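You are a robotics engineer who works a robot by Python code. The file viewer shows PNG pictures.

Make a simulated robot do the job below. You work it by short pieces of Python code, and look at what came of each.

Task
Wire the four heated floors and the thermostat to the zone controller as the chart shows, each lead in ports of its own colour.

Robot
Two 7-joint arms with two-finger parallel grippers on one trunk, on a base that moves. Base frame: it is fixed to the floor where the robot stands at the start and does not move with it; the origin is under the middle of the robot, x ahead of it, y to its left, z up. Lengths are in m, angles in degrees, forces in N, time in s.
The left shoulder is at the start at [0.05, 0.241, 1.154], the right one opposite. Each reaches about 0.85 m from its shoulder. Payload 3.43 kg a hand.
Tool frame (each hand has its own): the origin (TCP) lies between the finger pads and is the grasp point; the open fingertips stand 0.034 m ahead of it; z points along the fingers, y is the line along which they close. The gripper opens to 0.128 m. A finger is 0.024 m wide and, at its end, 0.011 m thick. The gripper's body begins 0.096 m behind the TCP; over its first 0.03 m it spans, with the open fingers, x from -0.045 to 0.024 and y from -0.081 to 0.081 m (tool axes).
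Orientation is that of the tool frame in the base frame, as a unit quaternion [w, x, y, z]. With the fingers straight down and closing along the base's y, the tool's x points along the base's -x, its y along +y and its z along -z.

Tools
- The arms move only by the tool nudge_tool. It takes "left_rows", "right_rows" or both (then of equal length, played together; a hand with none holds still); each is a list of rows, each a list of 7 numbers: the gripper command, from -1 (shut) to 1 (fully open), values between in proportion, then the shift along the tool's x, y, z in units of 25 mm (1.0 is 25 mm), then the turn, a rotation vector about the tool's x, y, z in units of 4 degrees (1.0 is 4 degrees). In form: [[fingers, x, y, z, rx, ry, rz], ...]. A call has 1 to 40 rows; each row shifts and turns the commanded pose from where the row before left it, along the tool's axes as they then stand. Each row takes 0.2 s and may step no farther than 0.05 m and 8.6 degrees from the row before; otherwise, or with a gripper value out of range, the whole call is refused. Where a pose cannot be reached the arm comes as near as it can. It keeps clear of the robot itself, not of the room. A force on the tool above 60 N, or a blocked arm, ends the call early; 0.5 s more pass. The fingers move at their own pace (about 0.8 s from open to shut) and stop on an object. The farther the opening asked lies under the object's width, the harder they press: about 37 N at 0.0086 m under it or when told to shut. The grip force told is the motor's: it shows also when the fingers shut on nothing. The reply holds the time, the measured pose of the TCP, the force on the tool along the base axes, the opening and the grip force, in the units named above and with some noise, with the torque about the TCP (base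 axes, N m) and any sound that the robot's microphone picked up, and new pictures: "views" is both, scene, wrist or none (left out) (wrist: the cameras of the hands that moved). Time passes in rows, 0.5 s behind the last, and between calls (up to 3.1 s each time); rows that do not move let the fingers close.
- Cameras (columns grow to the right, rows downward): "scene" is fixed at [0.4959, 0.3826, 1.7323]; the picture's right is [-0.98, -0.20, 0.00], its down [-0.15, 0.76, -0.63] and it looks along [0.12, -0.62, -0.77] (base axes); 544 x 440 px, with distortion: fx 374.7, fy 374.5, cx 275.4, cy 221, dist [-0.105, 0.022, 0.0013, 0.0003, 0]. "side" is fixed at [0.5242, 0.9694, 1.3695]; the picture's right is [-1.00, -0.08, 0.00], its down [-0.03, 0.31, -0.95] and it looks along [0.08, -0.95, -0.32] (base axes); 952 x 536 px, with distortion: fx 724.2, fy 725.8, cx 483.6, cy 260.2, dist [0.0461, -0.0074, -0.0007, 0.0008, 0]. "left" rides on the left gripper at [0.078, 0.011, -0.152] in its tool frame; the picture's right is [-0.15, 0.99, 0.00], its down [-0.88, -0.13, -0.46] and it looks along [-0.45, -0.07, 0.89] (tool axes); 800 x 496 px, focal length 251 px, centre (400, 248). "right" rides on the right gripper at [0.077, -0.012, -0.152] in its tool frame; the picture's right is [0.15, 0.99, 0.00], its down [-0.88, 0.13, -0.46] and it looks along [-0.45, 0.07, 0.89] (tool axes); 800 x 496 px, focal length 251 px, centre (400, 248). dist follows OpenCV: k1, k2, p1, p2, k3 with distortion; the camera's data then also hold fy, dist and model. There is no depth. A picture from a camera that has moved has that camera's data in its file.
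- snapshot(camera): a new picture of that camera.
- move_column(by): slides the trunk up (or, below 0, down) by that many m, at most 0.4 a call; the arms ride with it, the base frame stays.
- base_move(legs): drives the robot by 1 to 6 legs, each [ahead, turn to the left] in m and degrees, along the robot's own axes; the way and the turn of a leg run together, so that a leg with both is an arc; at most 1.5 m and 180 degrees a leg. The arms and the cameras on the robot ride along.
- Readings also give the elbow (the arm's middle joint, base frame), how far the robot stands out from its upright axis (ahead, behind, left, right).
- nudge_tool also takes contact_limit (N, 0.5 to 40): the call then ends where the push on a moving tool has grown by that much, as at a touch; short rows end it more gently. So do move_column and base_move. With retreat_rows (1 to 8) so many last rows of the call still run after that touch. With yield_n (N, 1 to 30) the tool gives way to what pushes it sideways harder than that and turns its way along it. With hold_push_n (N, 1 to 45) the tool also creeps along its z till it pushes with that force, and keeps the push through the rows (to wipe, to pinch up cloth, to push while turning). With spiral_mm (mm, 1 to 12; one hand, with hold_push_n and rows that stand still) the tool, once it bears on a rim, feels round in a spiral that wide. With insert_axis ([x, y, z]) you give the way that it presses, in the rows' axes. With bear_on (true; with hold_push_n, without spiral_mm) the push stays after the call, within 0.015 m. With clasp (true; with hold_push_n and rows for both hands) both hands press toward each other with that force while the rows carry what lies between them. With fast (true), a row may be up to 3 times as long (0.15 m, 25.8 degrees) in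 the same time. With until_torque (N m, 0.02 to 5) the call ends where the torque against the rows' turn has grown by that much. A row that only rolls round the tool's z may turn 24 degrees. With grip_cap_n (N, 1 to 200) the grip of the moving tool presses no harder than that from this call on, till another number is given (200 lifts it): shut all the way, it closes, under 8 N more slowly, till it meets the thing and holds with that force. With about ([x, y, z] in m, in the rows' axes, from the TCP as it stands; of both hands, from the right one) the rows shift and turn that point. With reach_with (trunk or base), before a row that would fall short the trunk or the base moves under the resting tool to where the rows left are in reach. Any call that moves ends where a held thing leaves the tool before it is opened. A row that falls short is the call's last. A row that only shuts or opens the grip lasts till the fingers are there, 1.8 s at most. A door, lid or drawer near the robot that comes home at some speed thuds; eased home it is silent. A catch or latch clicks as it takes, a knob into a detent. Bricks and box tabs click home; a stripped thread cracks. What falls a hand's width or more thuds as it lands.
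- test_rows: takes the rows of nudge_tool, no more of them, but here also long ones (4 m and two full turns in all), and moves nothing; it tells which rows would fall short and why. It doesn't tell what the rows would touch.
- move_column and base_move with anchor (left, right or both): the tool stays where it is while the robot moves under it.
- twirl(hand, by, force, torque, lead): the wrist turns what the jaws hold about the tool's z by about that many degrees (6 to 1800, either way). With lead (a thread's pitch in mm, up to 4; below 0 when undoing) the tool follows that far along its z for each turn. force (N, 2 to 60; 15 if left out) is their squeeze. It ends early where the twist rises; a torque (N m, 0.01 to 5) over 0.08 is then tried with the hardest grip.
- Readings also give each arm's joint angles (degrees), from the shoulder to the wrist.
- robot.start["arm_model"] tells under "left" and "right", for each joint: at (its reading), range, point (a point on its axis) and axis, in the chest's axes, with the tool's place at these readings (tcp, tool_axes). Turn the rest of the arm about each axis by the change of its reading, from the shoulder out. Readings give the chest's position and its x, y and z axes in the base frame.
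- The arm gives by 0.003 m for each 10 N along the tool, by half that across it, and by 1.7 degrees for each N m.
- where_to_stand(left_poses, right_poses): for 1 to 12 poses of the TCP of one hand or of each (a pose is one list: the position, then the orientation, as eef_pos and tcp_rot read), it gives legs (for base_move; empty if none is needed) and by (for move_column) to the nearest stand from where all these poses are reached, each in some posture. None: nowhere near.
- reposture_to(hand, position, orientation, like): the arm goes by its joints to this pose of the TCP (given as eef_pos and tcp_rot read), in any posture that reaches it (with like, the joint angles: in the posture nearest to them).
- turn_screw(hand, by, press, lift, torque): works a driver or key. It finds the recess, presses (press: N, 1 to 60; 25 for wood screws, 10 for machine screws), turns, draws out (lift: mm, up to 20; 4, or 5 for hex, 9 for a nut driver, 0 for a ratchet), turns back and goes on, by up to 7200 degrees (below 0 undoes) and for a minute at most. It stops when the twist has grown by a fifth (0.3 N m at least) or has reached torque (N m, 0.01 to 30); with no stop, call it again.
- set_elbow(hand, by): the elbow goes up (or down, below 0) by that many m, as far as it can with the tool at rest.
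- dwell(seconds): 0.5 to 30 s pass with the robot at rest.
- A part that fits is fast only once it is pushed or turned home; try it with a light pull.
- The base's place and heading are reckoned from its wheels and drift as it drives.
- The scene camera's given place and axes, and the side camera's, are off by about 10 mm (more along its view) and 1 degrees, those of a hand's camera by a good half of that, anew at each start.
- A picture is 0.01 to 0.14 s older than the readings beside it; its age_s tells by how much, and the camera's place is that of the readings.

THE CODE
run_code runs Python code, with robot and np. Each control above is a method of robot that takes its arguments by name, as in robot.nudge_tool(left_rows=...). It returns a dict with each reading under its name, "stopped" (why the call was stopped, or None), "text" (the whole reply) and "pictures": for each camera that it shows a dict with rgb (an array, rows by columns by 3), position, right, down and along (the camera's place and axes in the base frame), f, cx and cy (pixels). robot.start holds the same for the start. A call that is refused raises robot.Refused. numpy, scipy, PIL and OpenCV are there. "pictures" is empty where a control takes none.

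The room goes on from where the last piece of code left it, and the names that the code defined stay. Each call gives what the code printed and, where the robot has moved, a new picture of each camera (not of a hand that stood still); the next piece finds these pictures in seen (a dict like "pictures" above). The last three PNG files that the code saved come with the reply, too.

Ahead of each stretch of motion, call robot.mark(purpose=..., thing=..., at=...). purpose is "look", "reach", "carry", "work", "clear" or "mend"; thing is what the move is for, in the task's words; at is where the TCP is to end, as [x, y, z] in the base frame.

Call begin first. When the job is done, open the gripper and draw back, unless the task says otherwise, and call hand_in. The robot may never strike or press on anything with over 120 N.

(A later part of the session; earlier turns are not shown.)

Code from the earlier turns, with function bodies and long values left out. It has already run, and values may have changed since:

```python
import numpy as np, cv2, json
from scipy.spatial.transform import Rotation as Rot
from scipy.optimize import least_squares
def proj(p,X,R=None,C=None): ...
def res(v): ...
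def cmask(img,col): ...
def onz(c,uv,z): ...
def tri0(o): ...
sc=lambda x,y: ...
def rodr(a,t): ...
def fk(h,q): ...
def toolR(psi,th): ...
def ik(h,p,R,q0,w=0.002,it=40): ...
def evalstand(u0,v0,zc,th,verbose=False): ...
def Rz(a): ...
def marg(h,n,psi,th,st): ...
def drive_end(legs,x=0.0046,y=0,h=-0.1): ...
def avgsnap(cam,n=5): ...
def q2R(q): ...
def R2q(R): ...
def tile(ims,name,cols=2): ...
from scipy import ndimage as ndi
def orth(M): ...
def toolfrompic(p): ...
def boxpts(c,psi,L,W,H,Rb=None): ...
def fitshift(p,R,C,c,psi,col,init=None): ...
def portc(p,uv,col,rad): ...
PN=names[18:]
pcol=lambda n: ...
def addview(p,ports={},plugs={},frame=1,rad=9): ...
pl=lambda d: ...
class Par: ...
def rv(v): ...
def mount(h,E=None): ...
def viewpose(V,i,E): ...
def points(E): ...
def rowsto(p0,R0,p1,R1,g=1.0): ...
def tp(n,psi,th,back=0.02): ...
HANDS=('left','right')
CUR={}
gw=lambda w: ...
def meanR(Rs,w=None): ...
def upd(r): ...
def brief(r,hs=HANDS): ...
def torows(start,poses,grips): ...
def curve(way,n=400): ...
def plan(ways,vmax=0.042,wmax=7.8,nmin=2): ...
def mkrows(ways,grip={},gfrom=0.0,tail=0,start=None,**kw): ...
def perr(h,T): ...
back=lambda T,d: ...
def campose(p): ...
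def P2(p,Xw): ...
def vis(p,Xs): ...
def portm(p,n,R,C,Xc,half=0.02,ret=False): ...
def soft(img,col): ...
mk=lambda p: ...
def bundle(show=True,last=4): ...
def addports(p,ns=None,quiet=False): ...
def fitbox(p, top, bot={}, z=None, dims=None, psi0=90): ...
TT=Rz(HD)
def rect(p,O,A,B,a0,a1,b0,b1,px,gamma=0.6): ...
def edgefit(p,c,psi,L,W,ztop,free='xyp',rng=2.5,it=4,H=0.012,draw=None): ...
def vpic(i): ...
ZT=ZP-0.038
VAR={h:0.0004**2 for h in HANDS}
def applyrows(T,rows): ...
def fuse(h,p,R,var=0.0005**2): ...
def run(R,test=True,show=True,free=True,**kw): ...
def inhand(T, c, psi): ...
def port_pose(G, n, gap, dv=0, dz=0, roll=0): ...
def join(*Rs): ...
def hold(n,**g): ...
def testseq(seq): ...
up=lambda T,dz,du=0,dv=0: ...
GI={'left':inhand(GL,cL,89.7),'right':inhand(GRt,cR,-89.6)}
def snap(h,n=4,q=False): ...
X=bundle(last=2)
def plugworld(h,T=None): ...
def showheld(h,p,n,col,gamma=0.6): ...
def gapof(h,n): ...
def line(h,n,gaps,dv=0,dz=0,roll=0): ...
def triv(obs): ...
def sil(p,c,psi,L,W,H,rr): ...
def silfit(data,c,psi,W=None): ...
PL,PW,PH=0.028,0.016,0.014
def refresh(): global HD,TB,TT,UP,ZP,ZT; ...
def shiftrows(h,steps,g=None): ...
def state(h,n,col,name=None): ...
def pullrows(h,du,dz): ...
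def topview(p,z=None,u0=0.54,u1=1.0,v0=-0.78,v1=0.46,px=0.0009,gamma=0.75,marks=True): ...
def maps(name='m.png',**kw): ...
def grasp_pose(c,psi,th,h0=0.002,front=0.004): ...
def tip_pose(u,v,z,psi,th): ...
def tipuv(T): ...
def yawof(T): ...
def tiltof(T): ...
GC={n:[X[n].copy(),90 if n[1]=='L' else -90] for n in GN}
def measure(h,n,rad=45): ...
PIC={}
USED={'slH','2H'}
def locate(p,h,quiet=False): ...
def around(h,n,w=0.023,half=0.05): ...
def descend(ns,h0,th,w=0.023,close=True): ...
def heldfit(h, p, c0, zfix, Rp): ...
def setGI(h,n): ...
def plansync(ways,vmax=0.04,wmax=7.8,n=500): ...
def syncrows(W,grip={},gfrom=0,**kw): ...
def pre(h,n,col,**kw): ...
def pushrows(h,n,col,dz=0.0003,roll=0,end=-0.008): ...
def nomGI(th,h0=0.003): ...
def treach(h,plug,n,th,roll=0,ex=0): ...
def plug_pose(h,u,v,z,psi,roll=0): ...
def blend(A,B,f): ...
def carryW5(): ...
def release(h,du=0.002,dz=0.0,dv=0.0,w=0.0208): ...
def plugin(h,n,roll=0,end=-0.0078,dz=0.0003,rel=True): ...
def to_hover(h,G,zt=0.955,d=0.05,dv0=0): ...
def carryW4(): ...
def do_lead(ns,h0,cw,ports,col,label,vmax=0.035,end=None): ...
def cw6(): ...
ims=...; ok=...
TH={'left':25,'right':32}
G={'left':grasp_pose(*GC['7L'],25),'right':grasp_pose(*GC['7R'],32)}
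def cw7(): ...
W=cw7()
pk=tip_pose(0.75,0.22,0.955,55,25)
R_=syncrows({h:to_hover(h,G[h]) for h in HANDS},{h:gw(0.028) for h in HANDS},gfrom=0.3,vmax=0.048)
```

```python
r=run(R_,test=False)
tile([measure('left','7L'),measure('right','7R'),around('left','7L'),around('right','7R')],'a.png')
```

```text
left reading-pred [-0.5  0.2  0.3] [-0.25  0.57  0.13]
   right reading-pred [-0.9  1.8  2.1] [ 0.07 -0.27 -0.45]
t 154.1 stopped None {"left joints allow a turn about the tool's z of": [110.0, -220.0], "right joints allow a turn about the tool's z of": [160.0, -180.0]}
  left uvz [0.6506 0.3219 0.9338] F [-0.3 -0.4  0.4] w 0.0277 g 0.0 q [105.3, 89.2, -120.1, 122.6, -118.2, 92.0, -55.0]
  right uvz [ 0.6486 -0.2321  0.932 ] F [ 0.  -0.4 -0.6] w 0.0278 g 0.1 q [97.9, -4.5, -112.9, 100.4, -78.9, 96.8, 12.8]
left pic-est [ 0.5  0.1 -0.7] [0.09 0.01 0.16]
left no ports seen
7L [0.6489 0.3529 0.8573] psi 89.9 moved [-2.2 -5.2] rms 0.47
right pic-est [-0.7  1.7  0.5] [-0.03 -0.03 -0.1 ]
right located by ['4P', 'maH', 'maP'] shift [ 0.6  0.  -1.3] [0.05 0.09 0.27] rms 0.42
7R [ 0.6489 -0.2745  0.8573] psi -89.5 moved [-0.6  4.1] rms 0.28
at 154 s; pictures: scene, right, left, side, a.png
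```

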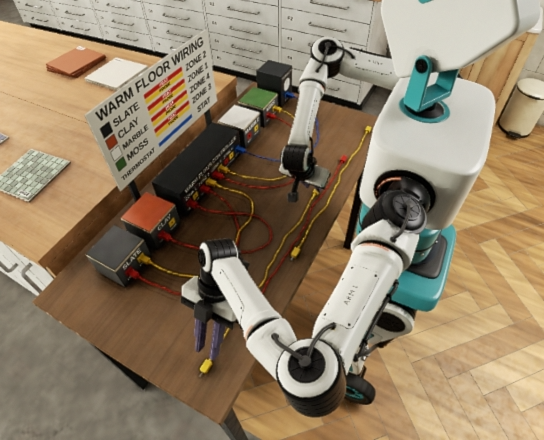

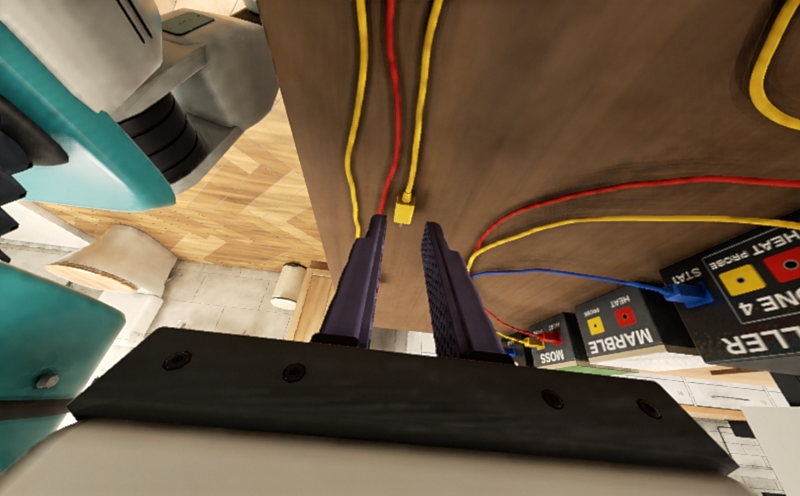

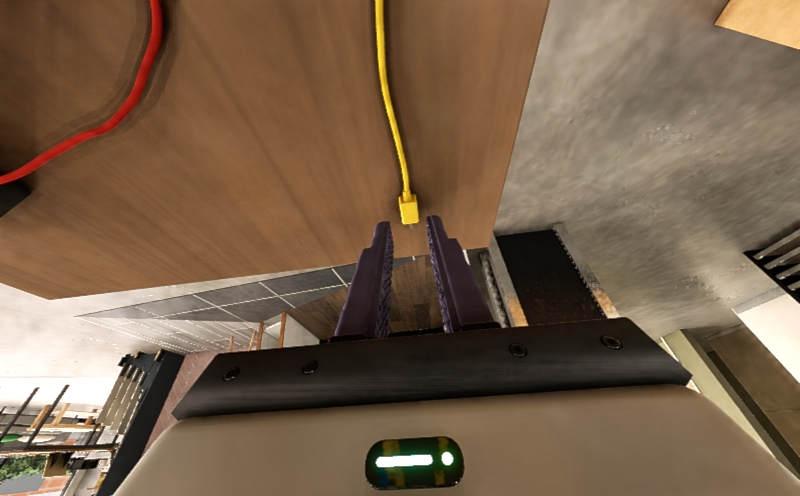

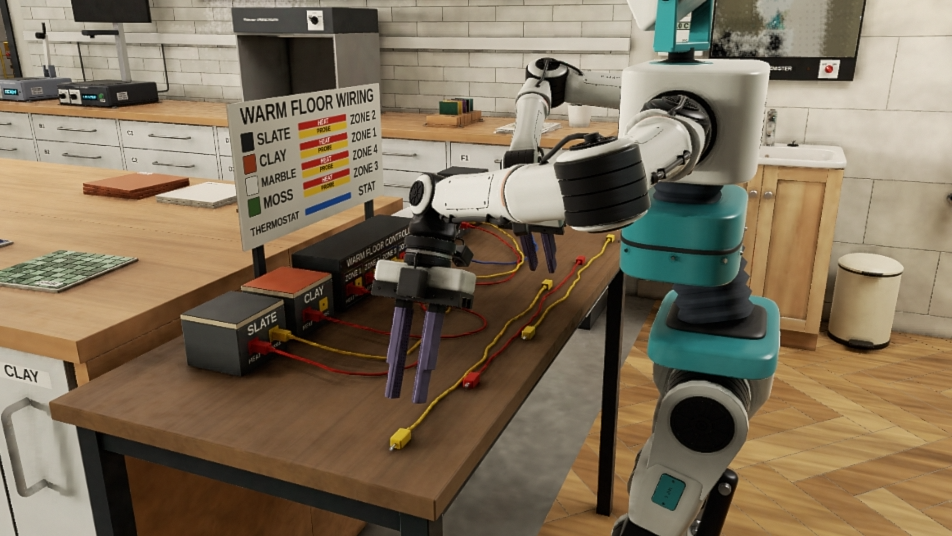

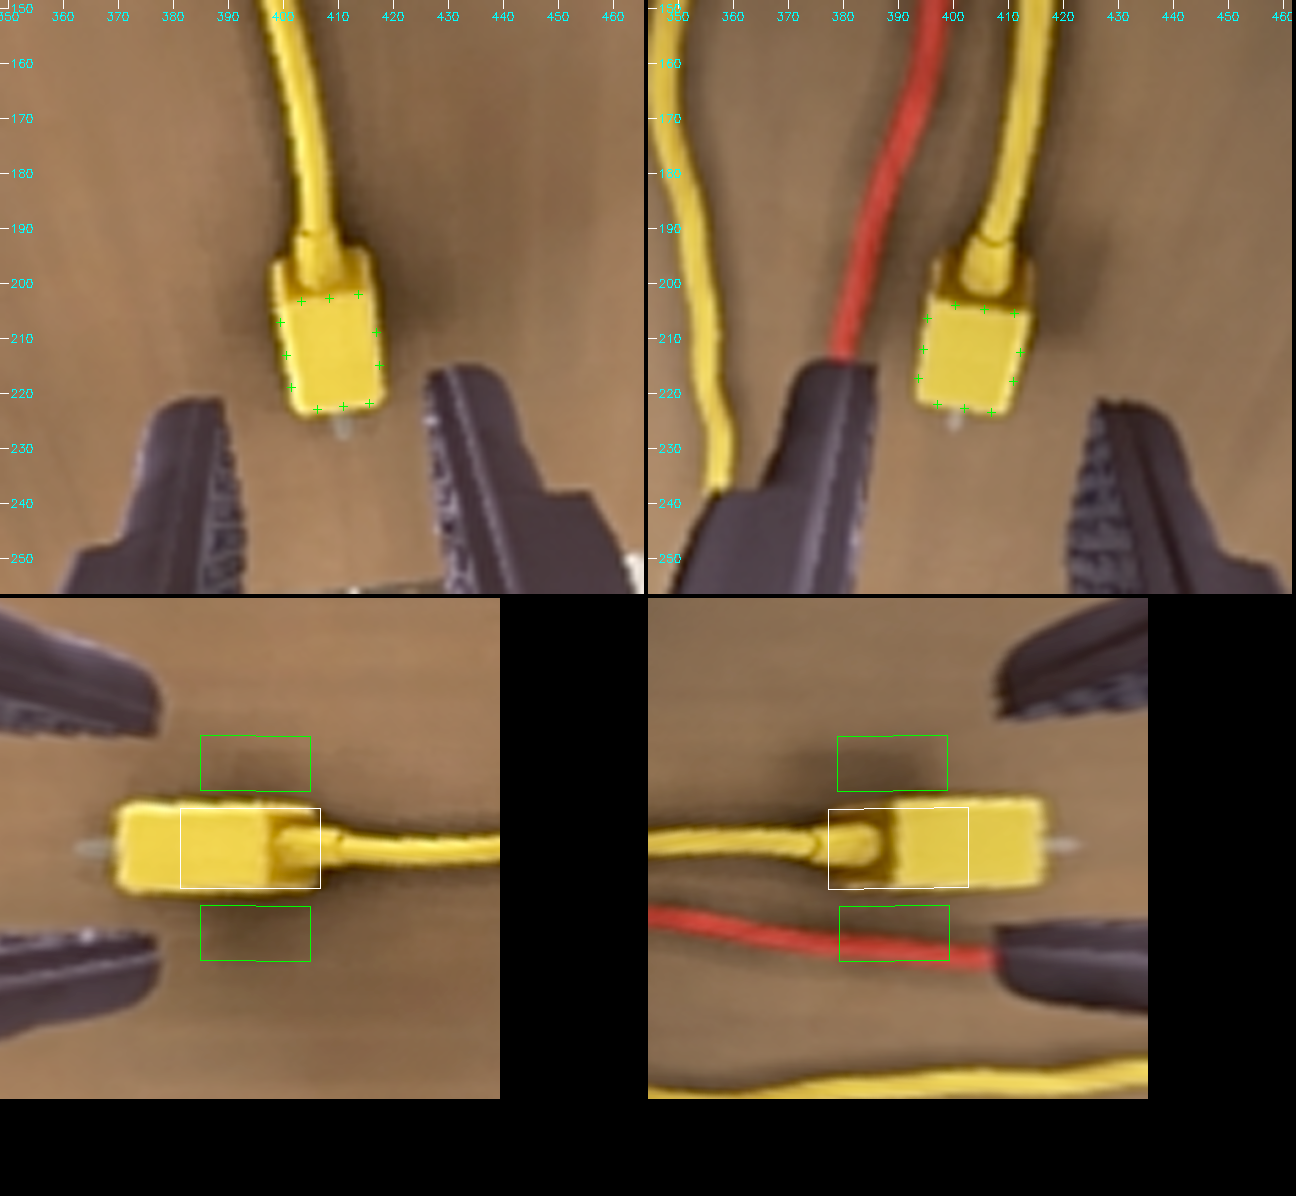

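```python
def holeuv(p,n):
    uv=P2(p,X[n])[0];s=8;rad=6;x0=int(round(uv[0]))-rad;y0=int(round(uv[1]))-rad
    im=cv2.resize(p['rgb'][y0:y0+2*rad+1,x0:x0+2*rad+1,0].astype(np.float32),None,fx=s,fy=s,interpolation=cv2.INTER_CUBIC)
    yy,xx=np.mgrid[:im.shape[0],:im.shape[1]];c=(uv-[x0,y0]+0.5)*s-0.5;near=np.hypot(xx-c[0],yy-c[1])<2.2*s
    lo=im[near].min();j=np.unravel_index(np.argmin(np.where(near,im,1e9)),im.shape);hi=np.percentile(im[np.hypot(xx-j[1],yy-j[0])<5*s],65)
    l,nn=ndi.label(im<lo+0.4*(hi-lo));m=l==l[j];a=m.sum()/s/s
    if not(6<a<45) or lo>0.45*hi: return None
    return (np.array([xx[m].mean(),yy[m].mean()])+0.5)/s-0.5+[x0,y0]
def locate(p,h,quiet=False,target=None):
    R,C=campose(p);o={}
    for n in PN:
        if n in USED or n==target: continue
        uv=proj(p,X[n],R,C)[0]
        if ((X[n]-C)@R)[2]<0.03 or not(15<uv[0]<785 and 15<uv[1]<480): continue
        m=portm(p,n,R,C,X[n],half=0.019)
        if m is not None and abs(m[1][0]-0.0239)<0.0009 and abs(m[1][1]-0.0221)<0.0009 and np.abs(m[2]).max()<0.005: o[n]=m[0]
    if target is not None and target not in USED:
        uv=holeuv(p,target)
        if uv is not None: o[target]=uv
    if not o: print(h,'no ports seen');return
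    Rt,pt=p['tool'];Rm,tm=mount(h);Xs=np.array([X[n] for n in o]);U=np.array(list(o.values()))
    sg=np.hypot(0.15,0.0001*251/((Xs-C)@R)[:,2])[:,None];sp=np.sqrt(min(VAR[h],0.001**2))+0.0002
    def f(v):
        R2=rv(v[:3])@Rt;return np.r_[((proj(p,Xs,R2@Rm,pt+v[3:]+R2@tm)-U)/sg).ravel(),v[:3]/np.radians(0.1),v[3:]/sp]
    so=least_squares(f,np.zeros(6),loss='soft_l1',x_scale=1e-3);v=so.x
    p['tool']=(rv(v[:3])@Rt,pt+v[3:]);CUR[h]=(p['tool'][1].copy(),p['tool'][0].copy());VAR[h]=0.0003**2
    if not quiet: print(h,'located by',list(o),'shift',(TT.T@v[3:]*1000).round(1),np.degrees(TT.T@v[:3]).round(2),'rms',np.sqrt(np.mean(so.fun[:-6]**2)).round(2))
def state(h,n,col,name=None):
    p=snap(h,q=True);locate(p,h,target=n);c,Rp=plugworld(h);PIC[h]=p
    print(h,n,'gap,dv,dz',gapof(h,n),'rot',np.degrees(Rot.from_matrix(TT.T@Rp).as_rotvec()).round(1))
    return showheld(h,p,n,col)
ims=do_lead({'left':'7L','right':'7R'},{'left':0.003,'right':0.0043},cw7,{'left':'clP'},'y','yellow lead for Clay PROBE and Zone 1 PROBE')
tile(ims,'a.png',1)
```

```text
every row is in reach
   left reading-pred [ 0.8 -1.3  0.9] [ 0.23 -0.29 -0.19]
   right reading-pred [1.8 0.9 0.2] [-0.13  0.16  0.01]
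t 156.7 stopped None {"left joints allow a turn about the tool's z of": [110.0, -220.0], "right joints allow a turn about the tool's z of": [160.0, -180.0]}
  left uvz [0.6497 0.3364 0.8901] F [-0.3 -0.3 -0.5] w 0.0147 g 37.2 q [99.6, 88.6, -123.2, 119.2, -123.5, 83.5, -53.4]
  right uvz [ 0.6505 -0.2554  0.89  ] F [ 0.4 -0.1  0.5] w 0.015 g 36.7 q [94.2, -2.3, -118.0, 102.2, -84.1, 92.9, 12.5]
left no ports seen
left in hand [-0.0021  0.      0.0369] side 0.8 edges -2.3 55 1.7 63 tilt 25.2 K 3.7
right located by ['maH', 'maP'] shift [ 0.1 -0.   0.3] [-0.03 -0.07  0.01] rms 0.21
right in hand [0.001  0.     0.0385] side -1.0 edges 1.0 33 1.0 56 tilt 32.1 K 4.9
rows 17 sep [0.582 0.581 0.576 0.565 0.55  0.53  0.507 0.482 0.456 0.429 0.403 0.379 0.35  0.319 0.292 0.277 0.273 0.272]
   left reading-pred [ 0.1 -0.2  0.3] [-0.09 -0.07 -0.26]
   right reading-pred [ 1.6 -1.9  0.1] [ 0.26  0.33 -0.14]
t 160.6 stopped None {"left joints allow a turn about the tool's z of": [50.0, -330.0], "right joints allow a turn about the tool's z of": [290.0, -100.0]}
  left uvz [0.9105 0.0611 0.9236] F [-1.1  0.4  0.6] w 0.0147 g 36.9 q [94.3, 44.7, -111.2, 96.0, -111.4, 56.8, -120.7]
  right uvz [ 0.8641 -0.2052  0.9682] F [-0.1  0.3  0.3] w 0.015 g 37.1 q [104.3, 11.7, -115.8, 99.9, -113.4, 68.7, -77.3]
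left located by ['1P', '4P', 'clP'] shift [ 0.2 -0.1  0.7] [-0.02 -0.01 -0.22] rms 0.65
left clP gap,dv,dz [23.4 -0.5  1.6] rot [-0.1 -0.1 -0.5]
at 161 s; pictures: scene, right, left, side, a.png
```

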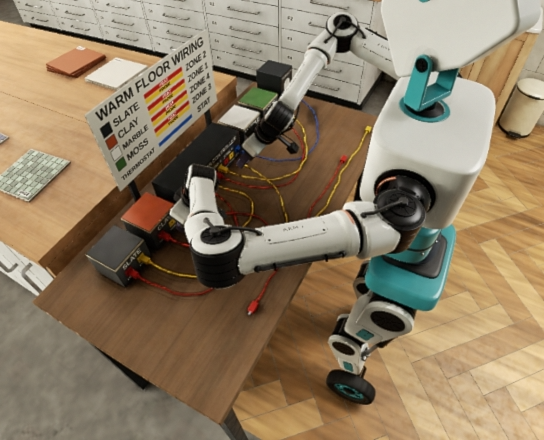

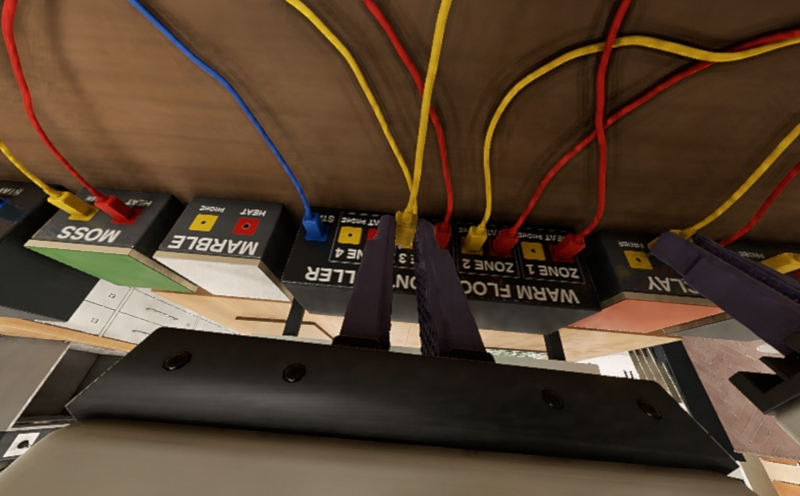

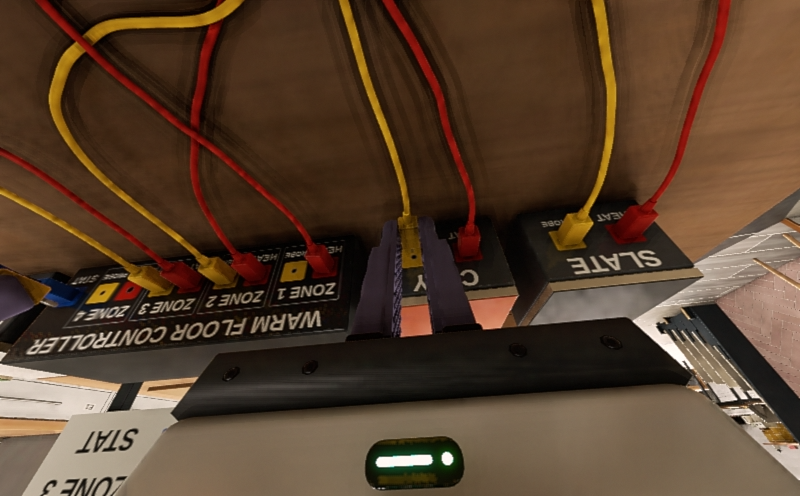

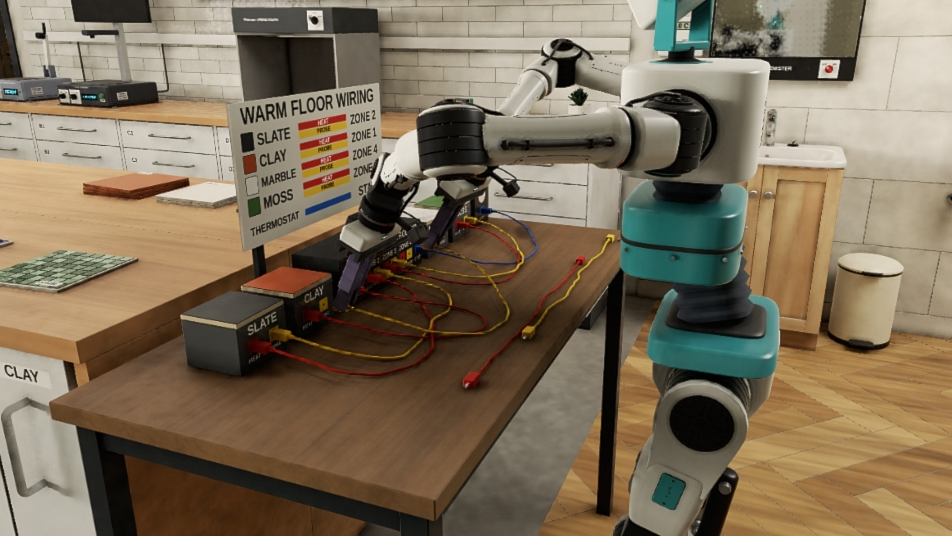

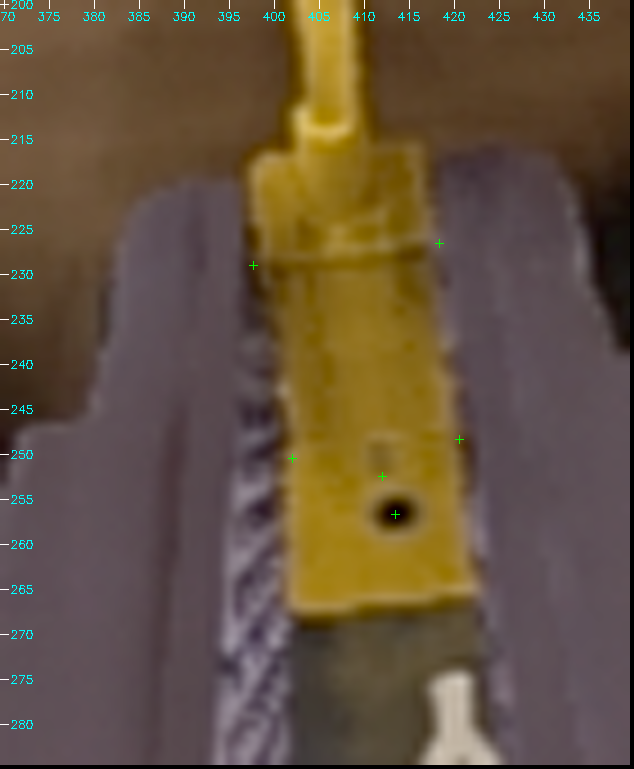

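```python
ok,ims=plugin('left','clP',end=-0.0088,dz=0.0)
if ok:
    W={'left':[up(CUR['left'],0.03,-0.016),tip_pose(0.85,0.15,0.955,25,25),tip_pose(0.76,0.21,0.955,55,25)],
       'right':[plug_pose('right',0.884,-0.19,0.936,-4),plug_pose('right',0.902,-0.068,0.92,0),pre('right','1P','y')]}
    R_=syncrows(W,{'left':gw(0.028)},gfrom=0.4,vmax=0.035)
    robot.mark(purpose='carry',thing='yellow plug to Zone 1 PROBE',at=[float(x) for x in W['right'][-1][0]])
    r=run(R_);ims+=[state('right','1P','y')]
    print(robot.test_rows(right_rows=pushrows('right','1P','y',0.0002,0,-0.0088))['text'])
tile(ims,'a.png',3)
```

```text
t 164.1 stopped None {"left joints allow a turn about the tool's z of": [50.0, -310.0], 'heard': 'snap'}
  left uvz [0.9339 0.0607 0.9232] F [-18.9   0.2   3.4] w 0.0147 g 37.4 q [93.2, 40.7, -109.9, 87.7, -106.7, 56.9, -126.1]
left located by ['1P', '4P'] shift [-0.3  0.5  0.7] [-0.15 -0.02 -0.19] rms 0.35
left clP gap,dv,dz [1.2 0.2 0.9] rot [-0.   1.3  0.1]
t 165.4 stopped None {"left joints allow a turn about the tool's z of": [50.0, -310.0]}
  left uvz [0.9325 0.0603 0.9217] F [ 5.4 -2.1 -3.1] w 0.0147 g 37.3 q [93.2, 42.2, -110.1, 90.5, -109.8, 55.7, -123.5]
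left located by ['1P', '4P'] shift [0.2 1.1 1.3] [-0.09 -0.02 -0.04] rms 0.36
left clP gap,dv,dz [1.4 0.3 0.7] rot [-0.2 -0.4  0.1]
t 166.4 stopped None {"left joints allow a turn about the tool's z of": [50.0, -310.0]}
  left uvz [0.9344 0.0615 0.9211] F [ 0.1  0.  -0.2] w 0.0208 g 0.1 q [93.0, 41.5, -110.0, 89.3, -109.0, 56.2, -123.9]
OK clP
   left reading-pred [0.3 0.2 1.1] [ 0.1  -0.42 -0.27]
   right reading-pred [ 1.4  1.  -0.4] [ 0.1  -0.12  0.25]
t 169.3 stopped None {"left joints allow a turn about the tool's z of": [100.0, -240.0], "right joints allow a turn about the tool's z of": [280.0, -80.0]}
  left uvz [0.752  0.1984 0.9869] F [ 0.2 -0.7  0. ] w 0.0278 g 0.0 q [105.2, 69.4, -111.2, 124.8, -113.7, 89.4, -69.9]
  right uvz [ 0.9097 -0.0568  0.9235] F [ 0.3 -0.2  0.1] w 0.015 g 36.9 q [92.0, -14.8, -114.2, 60.6, -110.2, 63.9, -92.6]
right located by ['4H', '4P', '1P'] shift [-0.8  1.1  0.3] [ 0.05  0.   -0.18] rms 0.61
right 1P gap,dv,dz [24.1  2.   0.4] rot [ 0.1 -0.1 -0. ]
every row is in reach
at 169 s; pictures: scene, right, left, side, a.png
```

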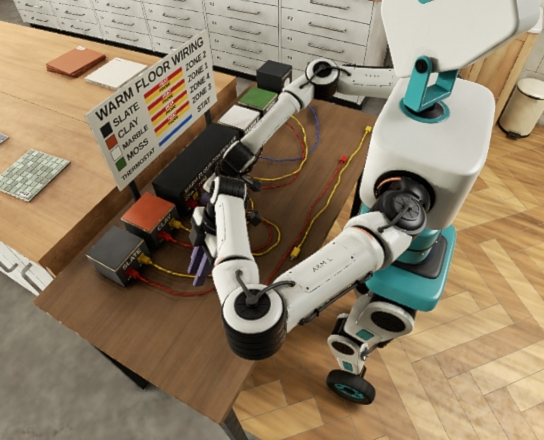

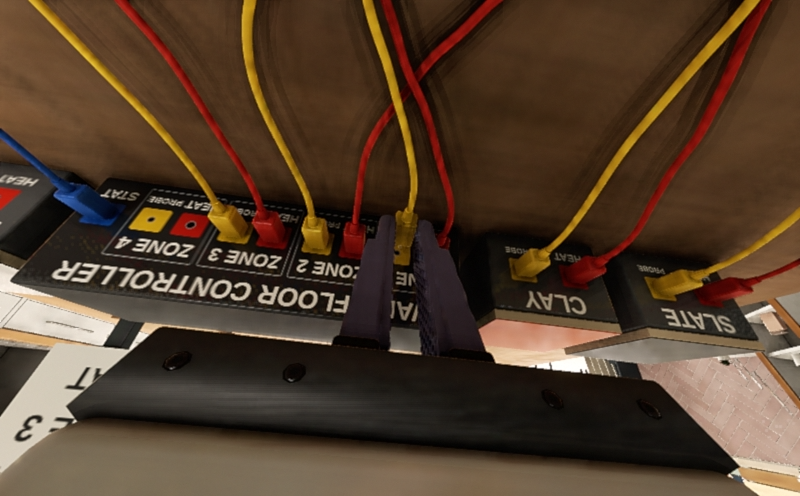

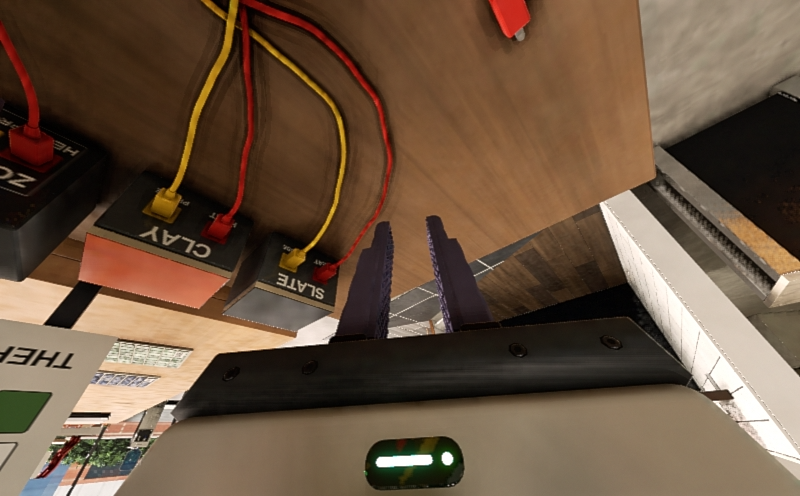

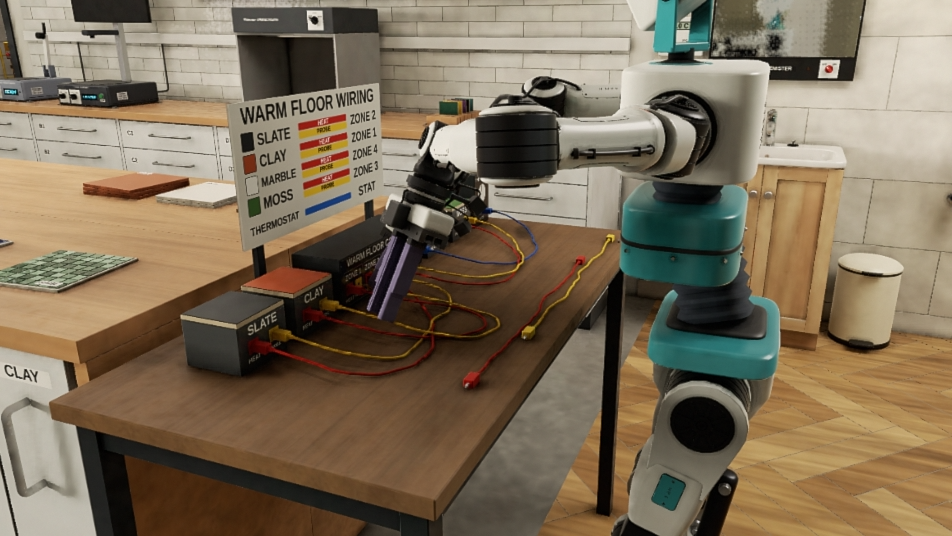

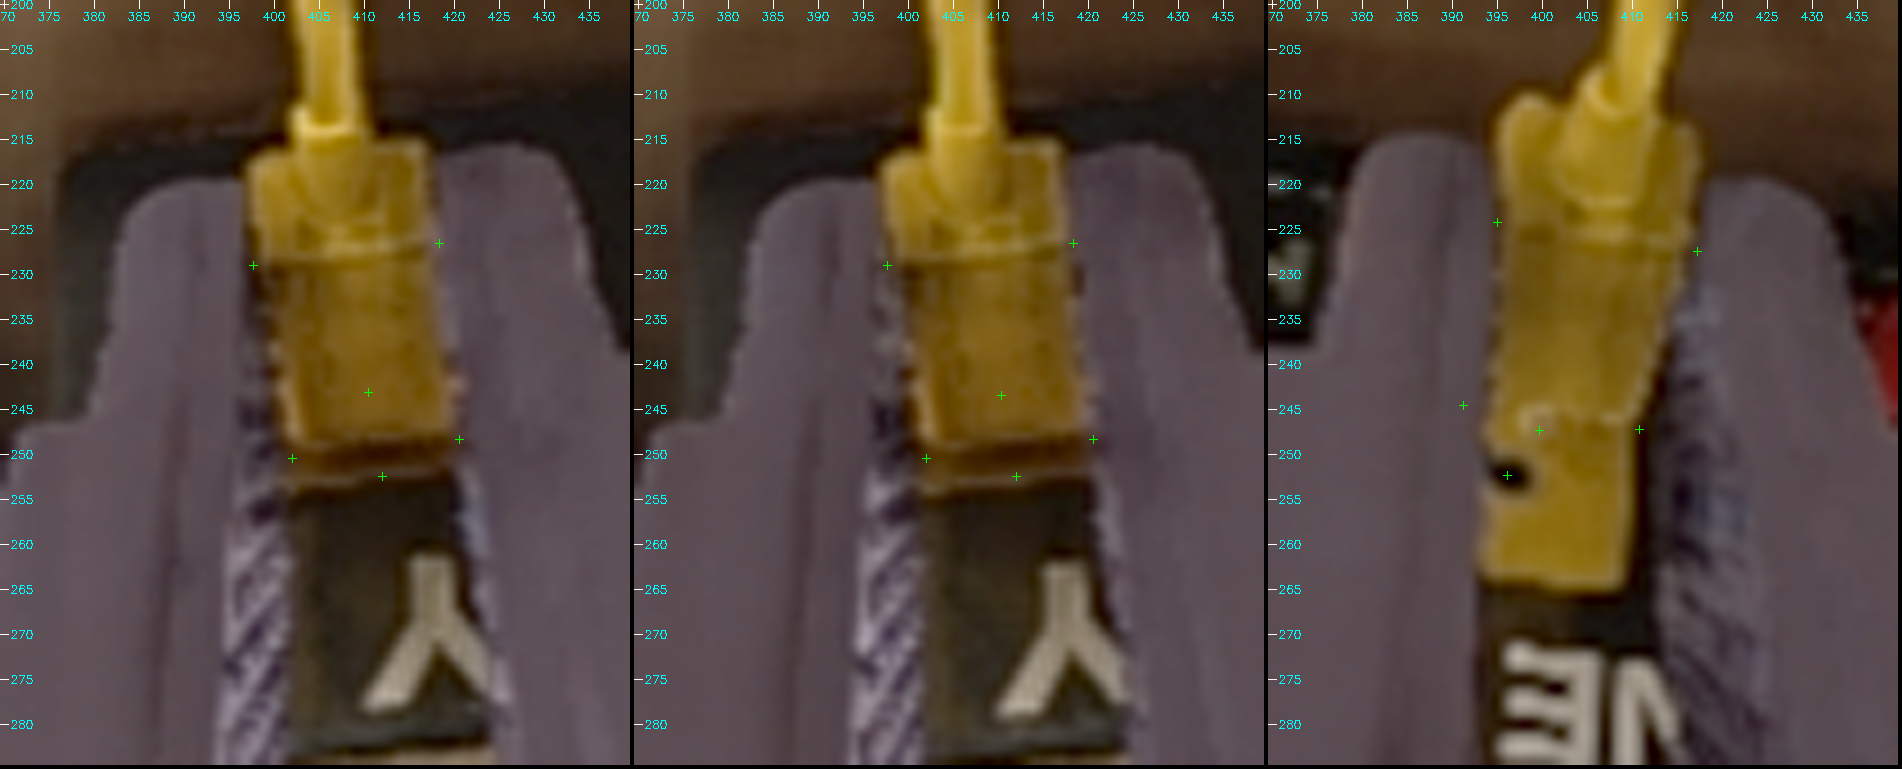

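```python
ok,ims=plugin('right','1P',end=-0.0082,dz=0.0002);tile(ims,'a.png');maps()
```

```text
t 172.8 stopped None {"right joints allow a turn about the tool's z of": [280.0, -50.0], 'heard': 'snap'}
  right uvz [ 0.9318 -0.0571  0.9239] F [-13.5  -3.4   0.9] w 0.015 g 36.4 q [89.9, -17.2, -113.1, 50.4, -107.0, 63.1, -101.5]
right located by ['4H', '4P'] shift [0.1 0.2 0.3] [-0.04 -0.01  0.01] rms 0.43
right 1P gap,dv,dz [1.  0.4 0.3] rot [-0.6  1.  -0. ]
t 174.1 stopped None {"right joints allow a turn about the tool's z of": [280.0, -70.0]}
  right uvz [ 0.9304 -0.0572  0.9234] F [2.5 1.9 1.3] w 0.015 g 36.9 q [90.5, -16.2, -113.9, 53.6, -109.0, 62.4, -98.3]
right located by ['4H', '4P'] shift [0.  0.2 0.3] [-0.05 -0.01 -0.  ] rms 0.79
right 1P gap,dv,dz [1.5 0.6 0.8] rot [-0.1 -0.4  0.3]
t 175.0 stopped None {"right joints allow a turn about the tool's z of": [280.0, -70.0]}
  right uvz [ 0.9287 -0.0577  0.9232] F [ 0.8 -0.3 -0.3] w 0.0205 g 0.1 q [90.3, -16.5, -113.8, 53.0, -108.5, 62.7, -98.9]
OK 1P
at 175 s; pictures: scene, right, side, a.png, m.png
```

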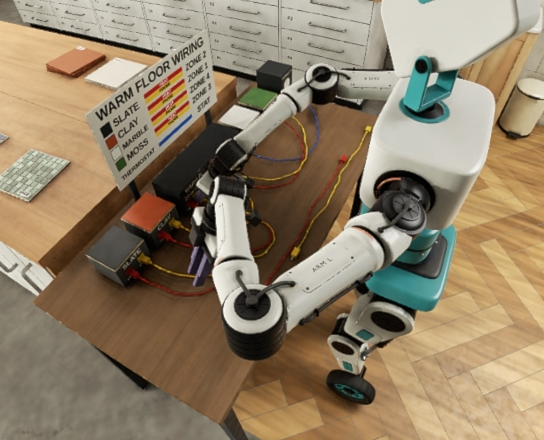

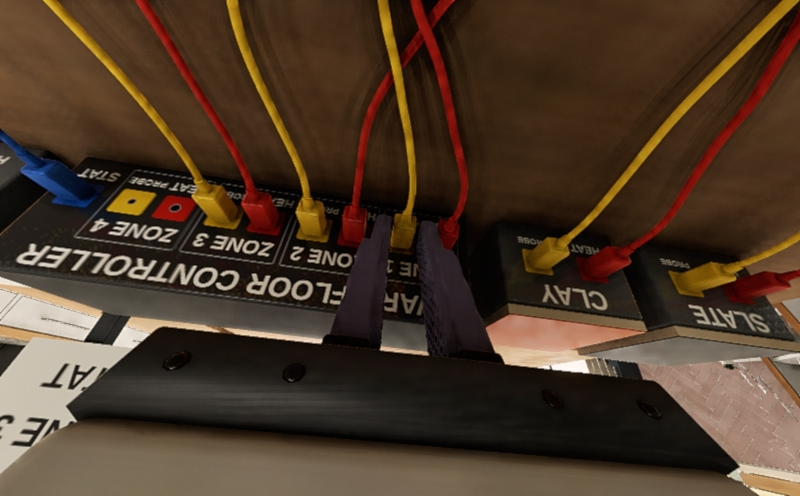

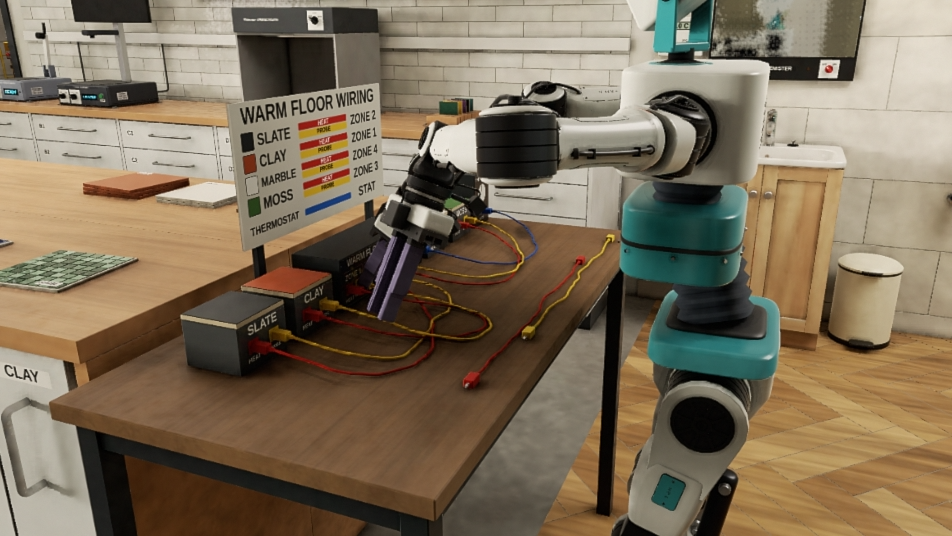

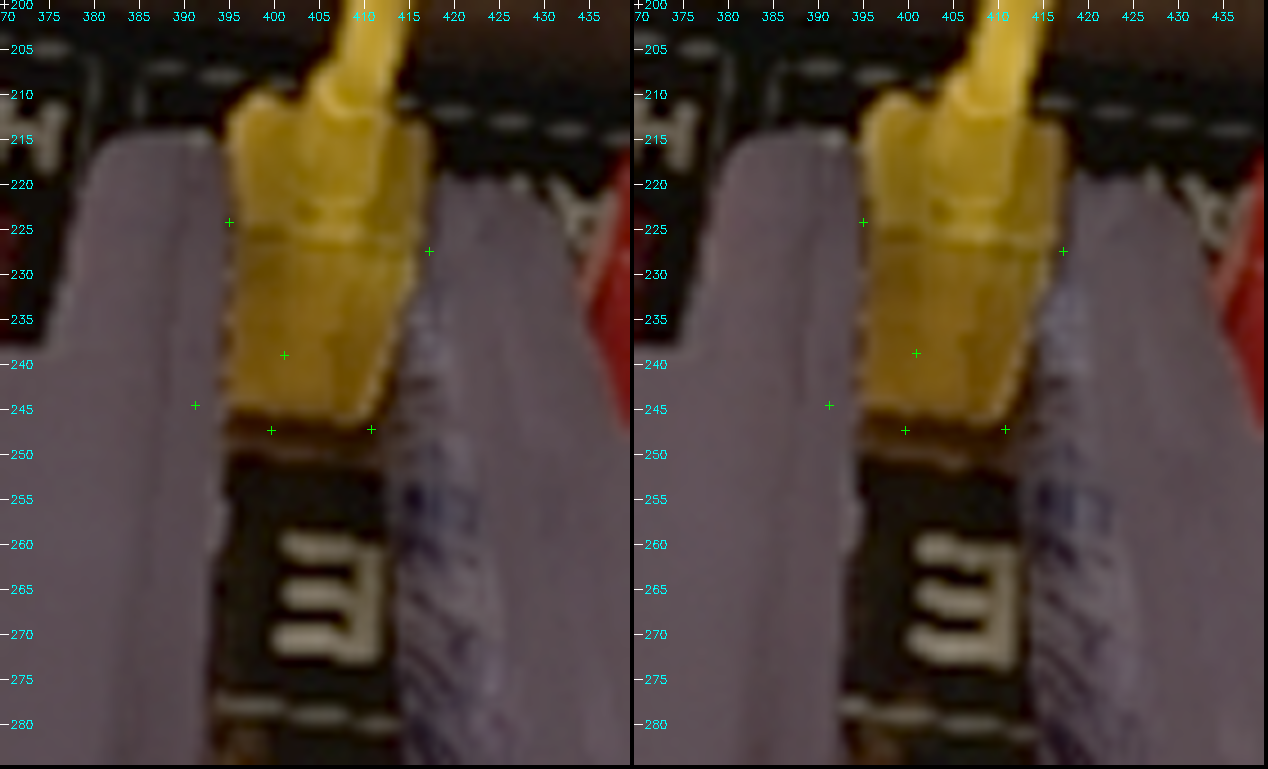

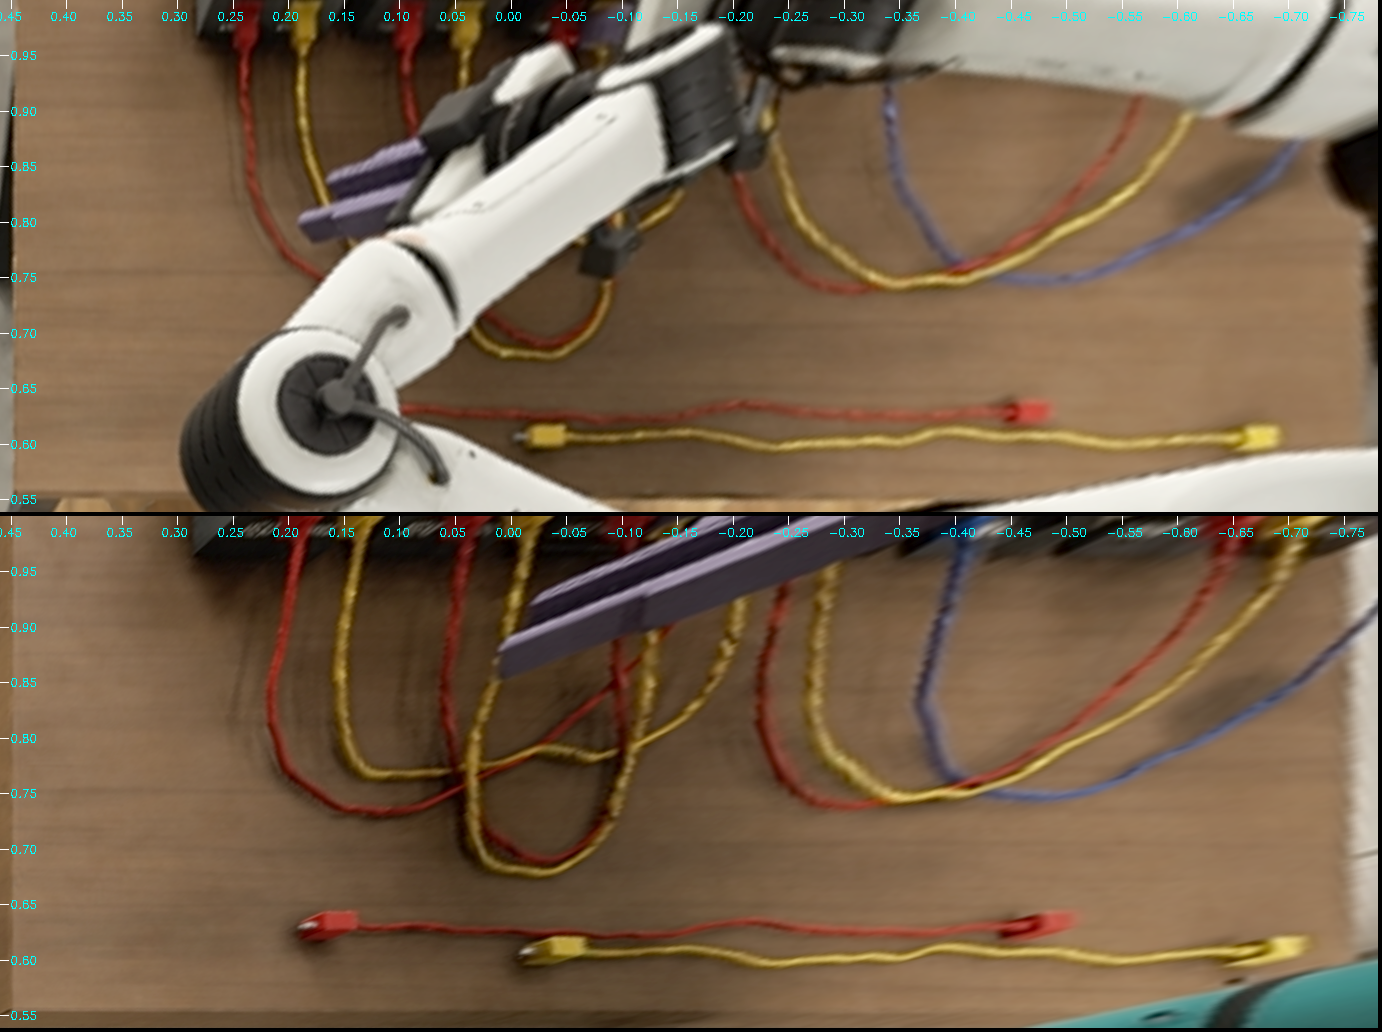

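```python
TH={'left':28,'right':28}
GC['8L']=[TT@np.array([0.629,0.1705,ZT+PH/2]),90.5];GC['8R'][0]=GC['8R'][0]+TT[:,1]*0.001
G={'left':grasp_pose(*GC['8L'],28),'right':grasp_pose(*GC['8R'],28)}
def cw8(): return {'left':[plug_pose('left',0.636,0.157,0.92,88),plug_pose('left',0.68,0.07,0.97,68),plug_pose('left',0.80,-0.13,0.97,24),plug_pose('left',0.902,-0.234,0.914,1),pre('left','4H','r')],
   'right':[plug_pose('right',0.634,-0.456,0.92,-87),plug_pose('right',0.685,-0.49,0.97,-70),plug_pose('right',0.80,-0.525,0.97,-28),plug_pose('right',0.875,-0.51,0.94,-7),plug_pose('right',0.882,-0.505,0.935,-5)]}
for h in HANDS: GI[h]=nomGI(TH[h])
W=cw8();pk=tip_pose(0.74,-0.06,0.955,55,28)
t=testseq({'right':[up(CUR['right'],0.04),back(G['right'],0.05),G['right']]+W['right']+[pre('right','maH','r'),port_pose(GI['right'],'maH',-0.01,0.002,0.003)],'left':[CUR['left'],back(G['left'],0.05),G['left']]+W['left']+[pk,pk]});print(t)
assert 'every row' in t
HLv=back(G['left'],0.05)
W={'left':[blend(CUR['left'],HLv,0.01),blend(CUR['left'],HLv,0.25),blend(CUR['left'],HLv,0.8),HLv],'right':to_hover('right',G['right'])}
robot.mark(purpose='reach',thing='red lead for Marble, both plugs',at=[float(x) for x in G['right'][0]])
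r=run(syncrows(W,{h:gw(0.028) for h in HANDS},gfrom=0.35,vmax=0.046))
tile([measure('left','8L'),measure('right','8R'),around('left','8L'),around('right','8R')],'a.png')
```

```text
every row is in reach
   left reading-pred [ 1.  -0.3 -0.5] [-0.02  0.21  0.28]
   right reading-pred [ 0.5  0.1 -0.2] [ 0.11  0.11 -0.05]
t 178.7 stopped None {"left joints allow a turn about the tool's z of": [170.0, -180.0], "right joints allow a turn about the tool's z of": [160.0, -180.0]}
  left uvz [0.6303 0.1302 0.9316] F [ 0.1  0.  -0.2] w 0.0278 g 0.1 q [93.6, 54.3, -113.3, 135.9, -106.9, 102.2, -7.3]
  right uvz [ 0.628  -0.4187  0.9319] F [0.2 0.4 0.5] w 0.0277 g 0.0 q [102.9, 33.5, -121.7, 133.2, -94.4, 92.4, 8.9]
left pic-est [-0.3 -0.4  0.4] [ 0.17 -0.02  0.16]
left no ports seen
8L [0.6283 0.1697 0.8573] psi 89.3 moved [-0.7 -0.8] rms 0.31
right pic-est [-0.   0.9  1.1] [-0.15  0.03 -0.18]
right no ports seen
8R [ 0.627  -0.4596  0.8573] psi -90.4 moved [-0.5 -0.7] rms 0.2
at 179 s; pictures: scene, right, left, side, a.png
```

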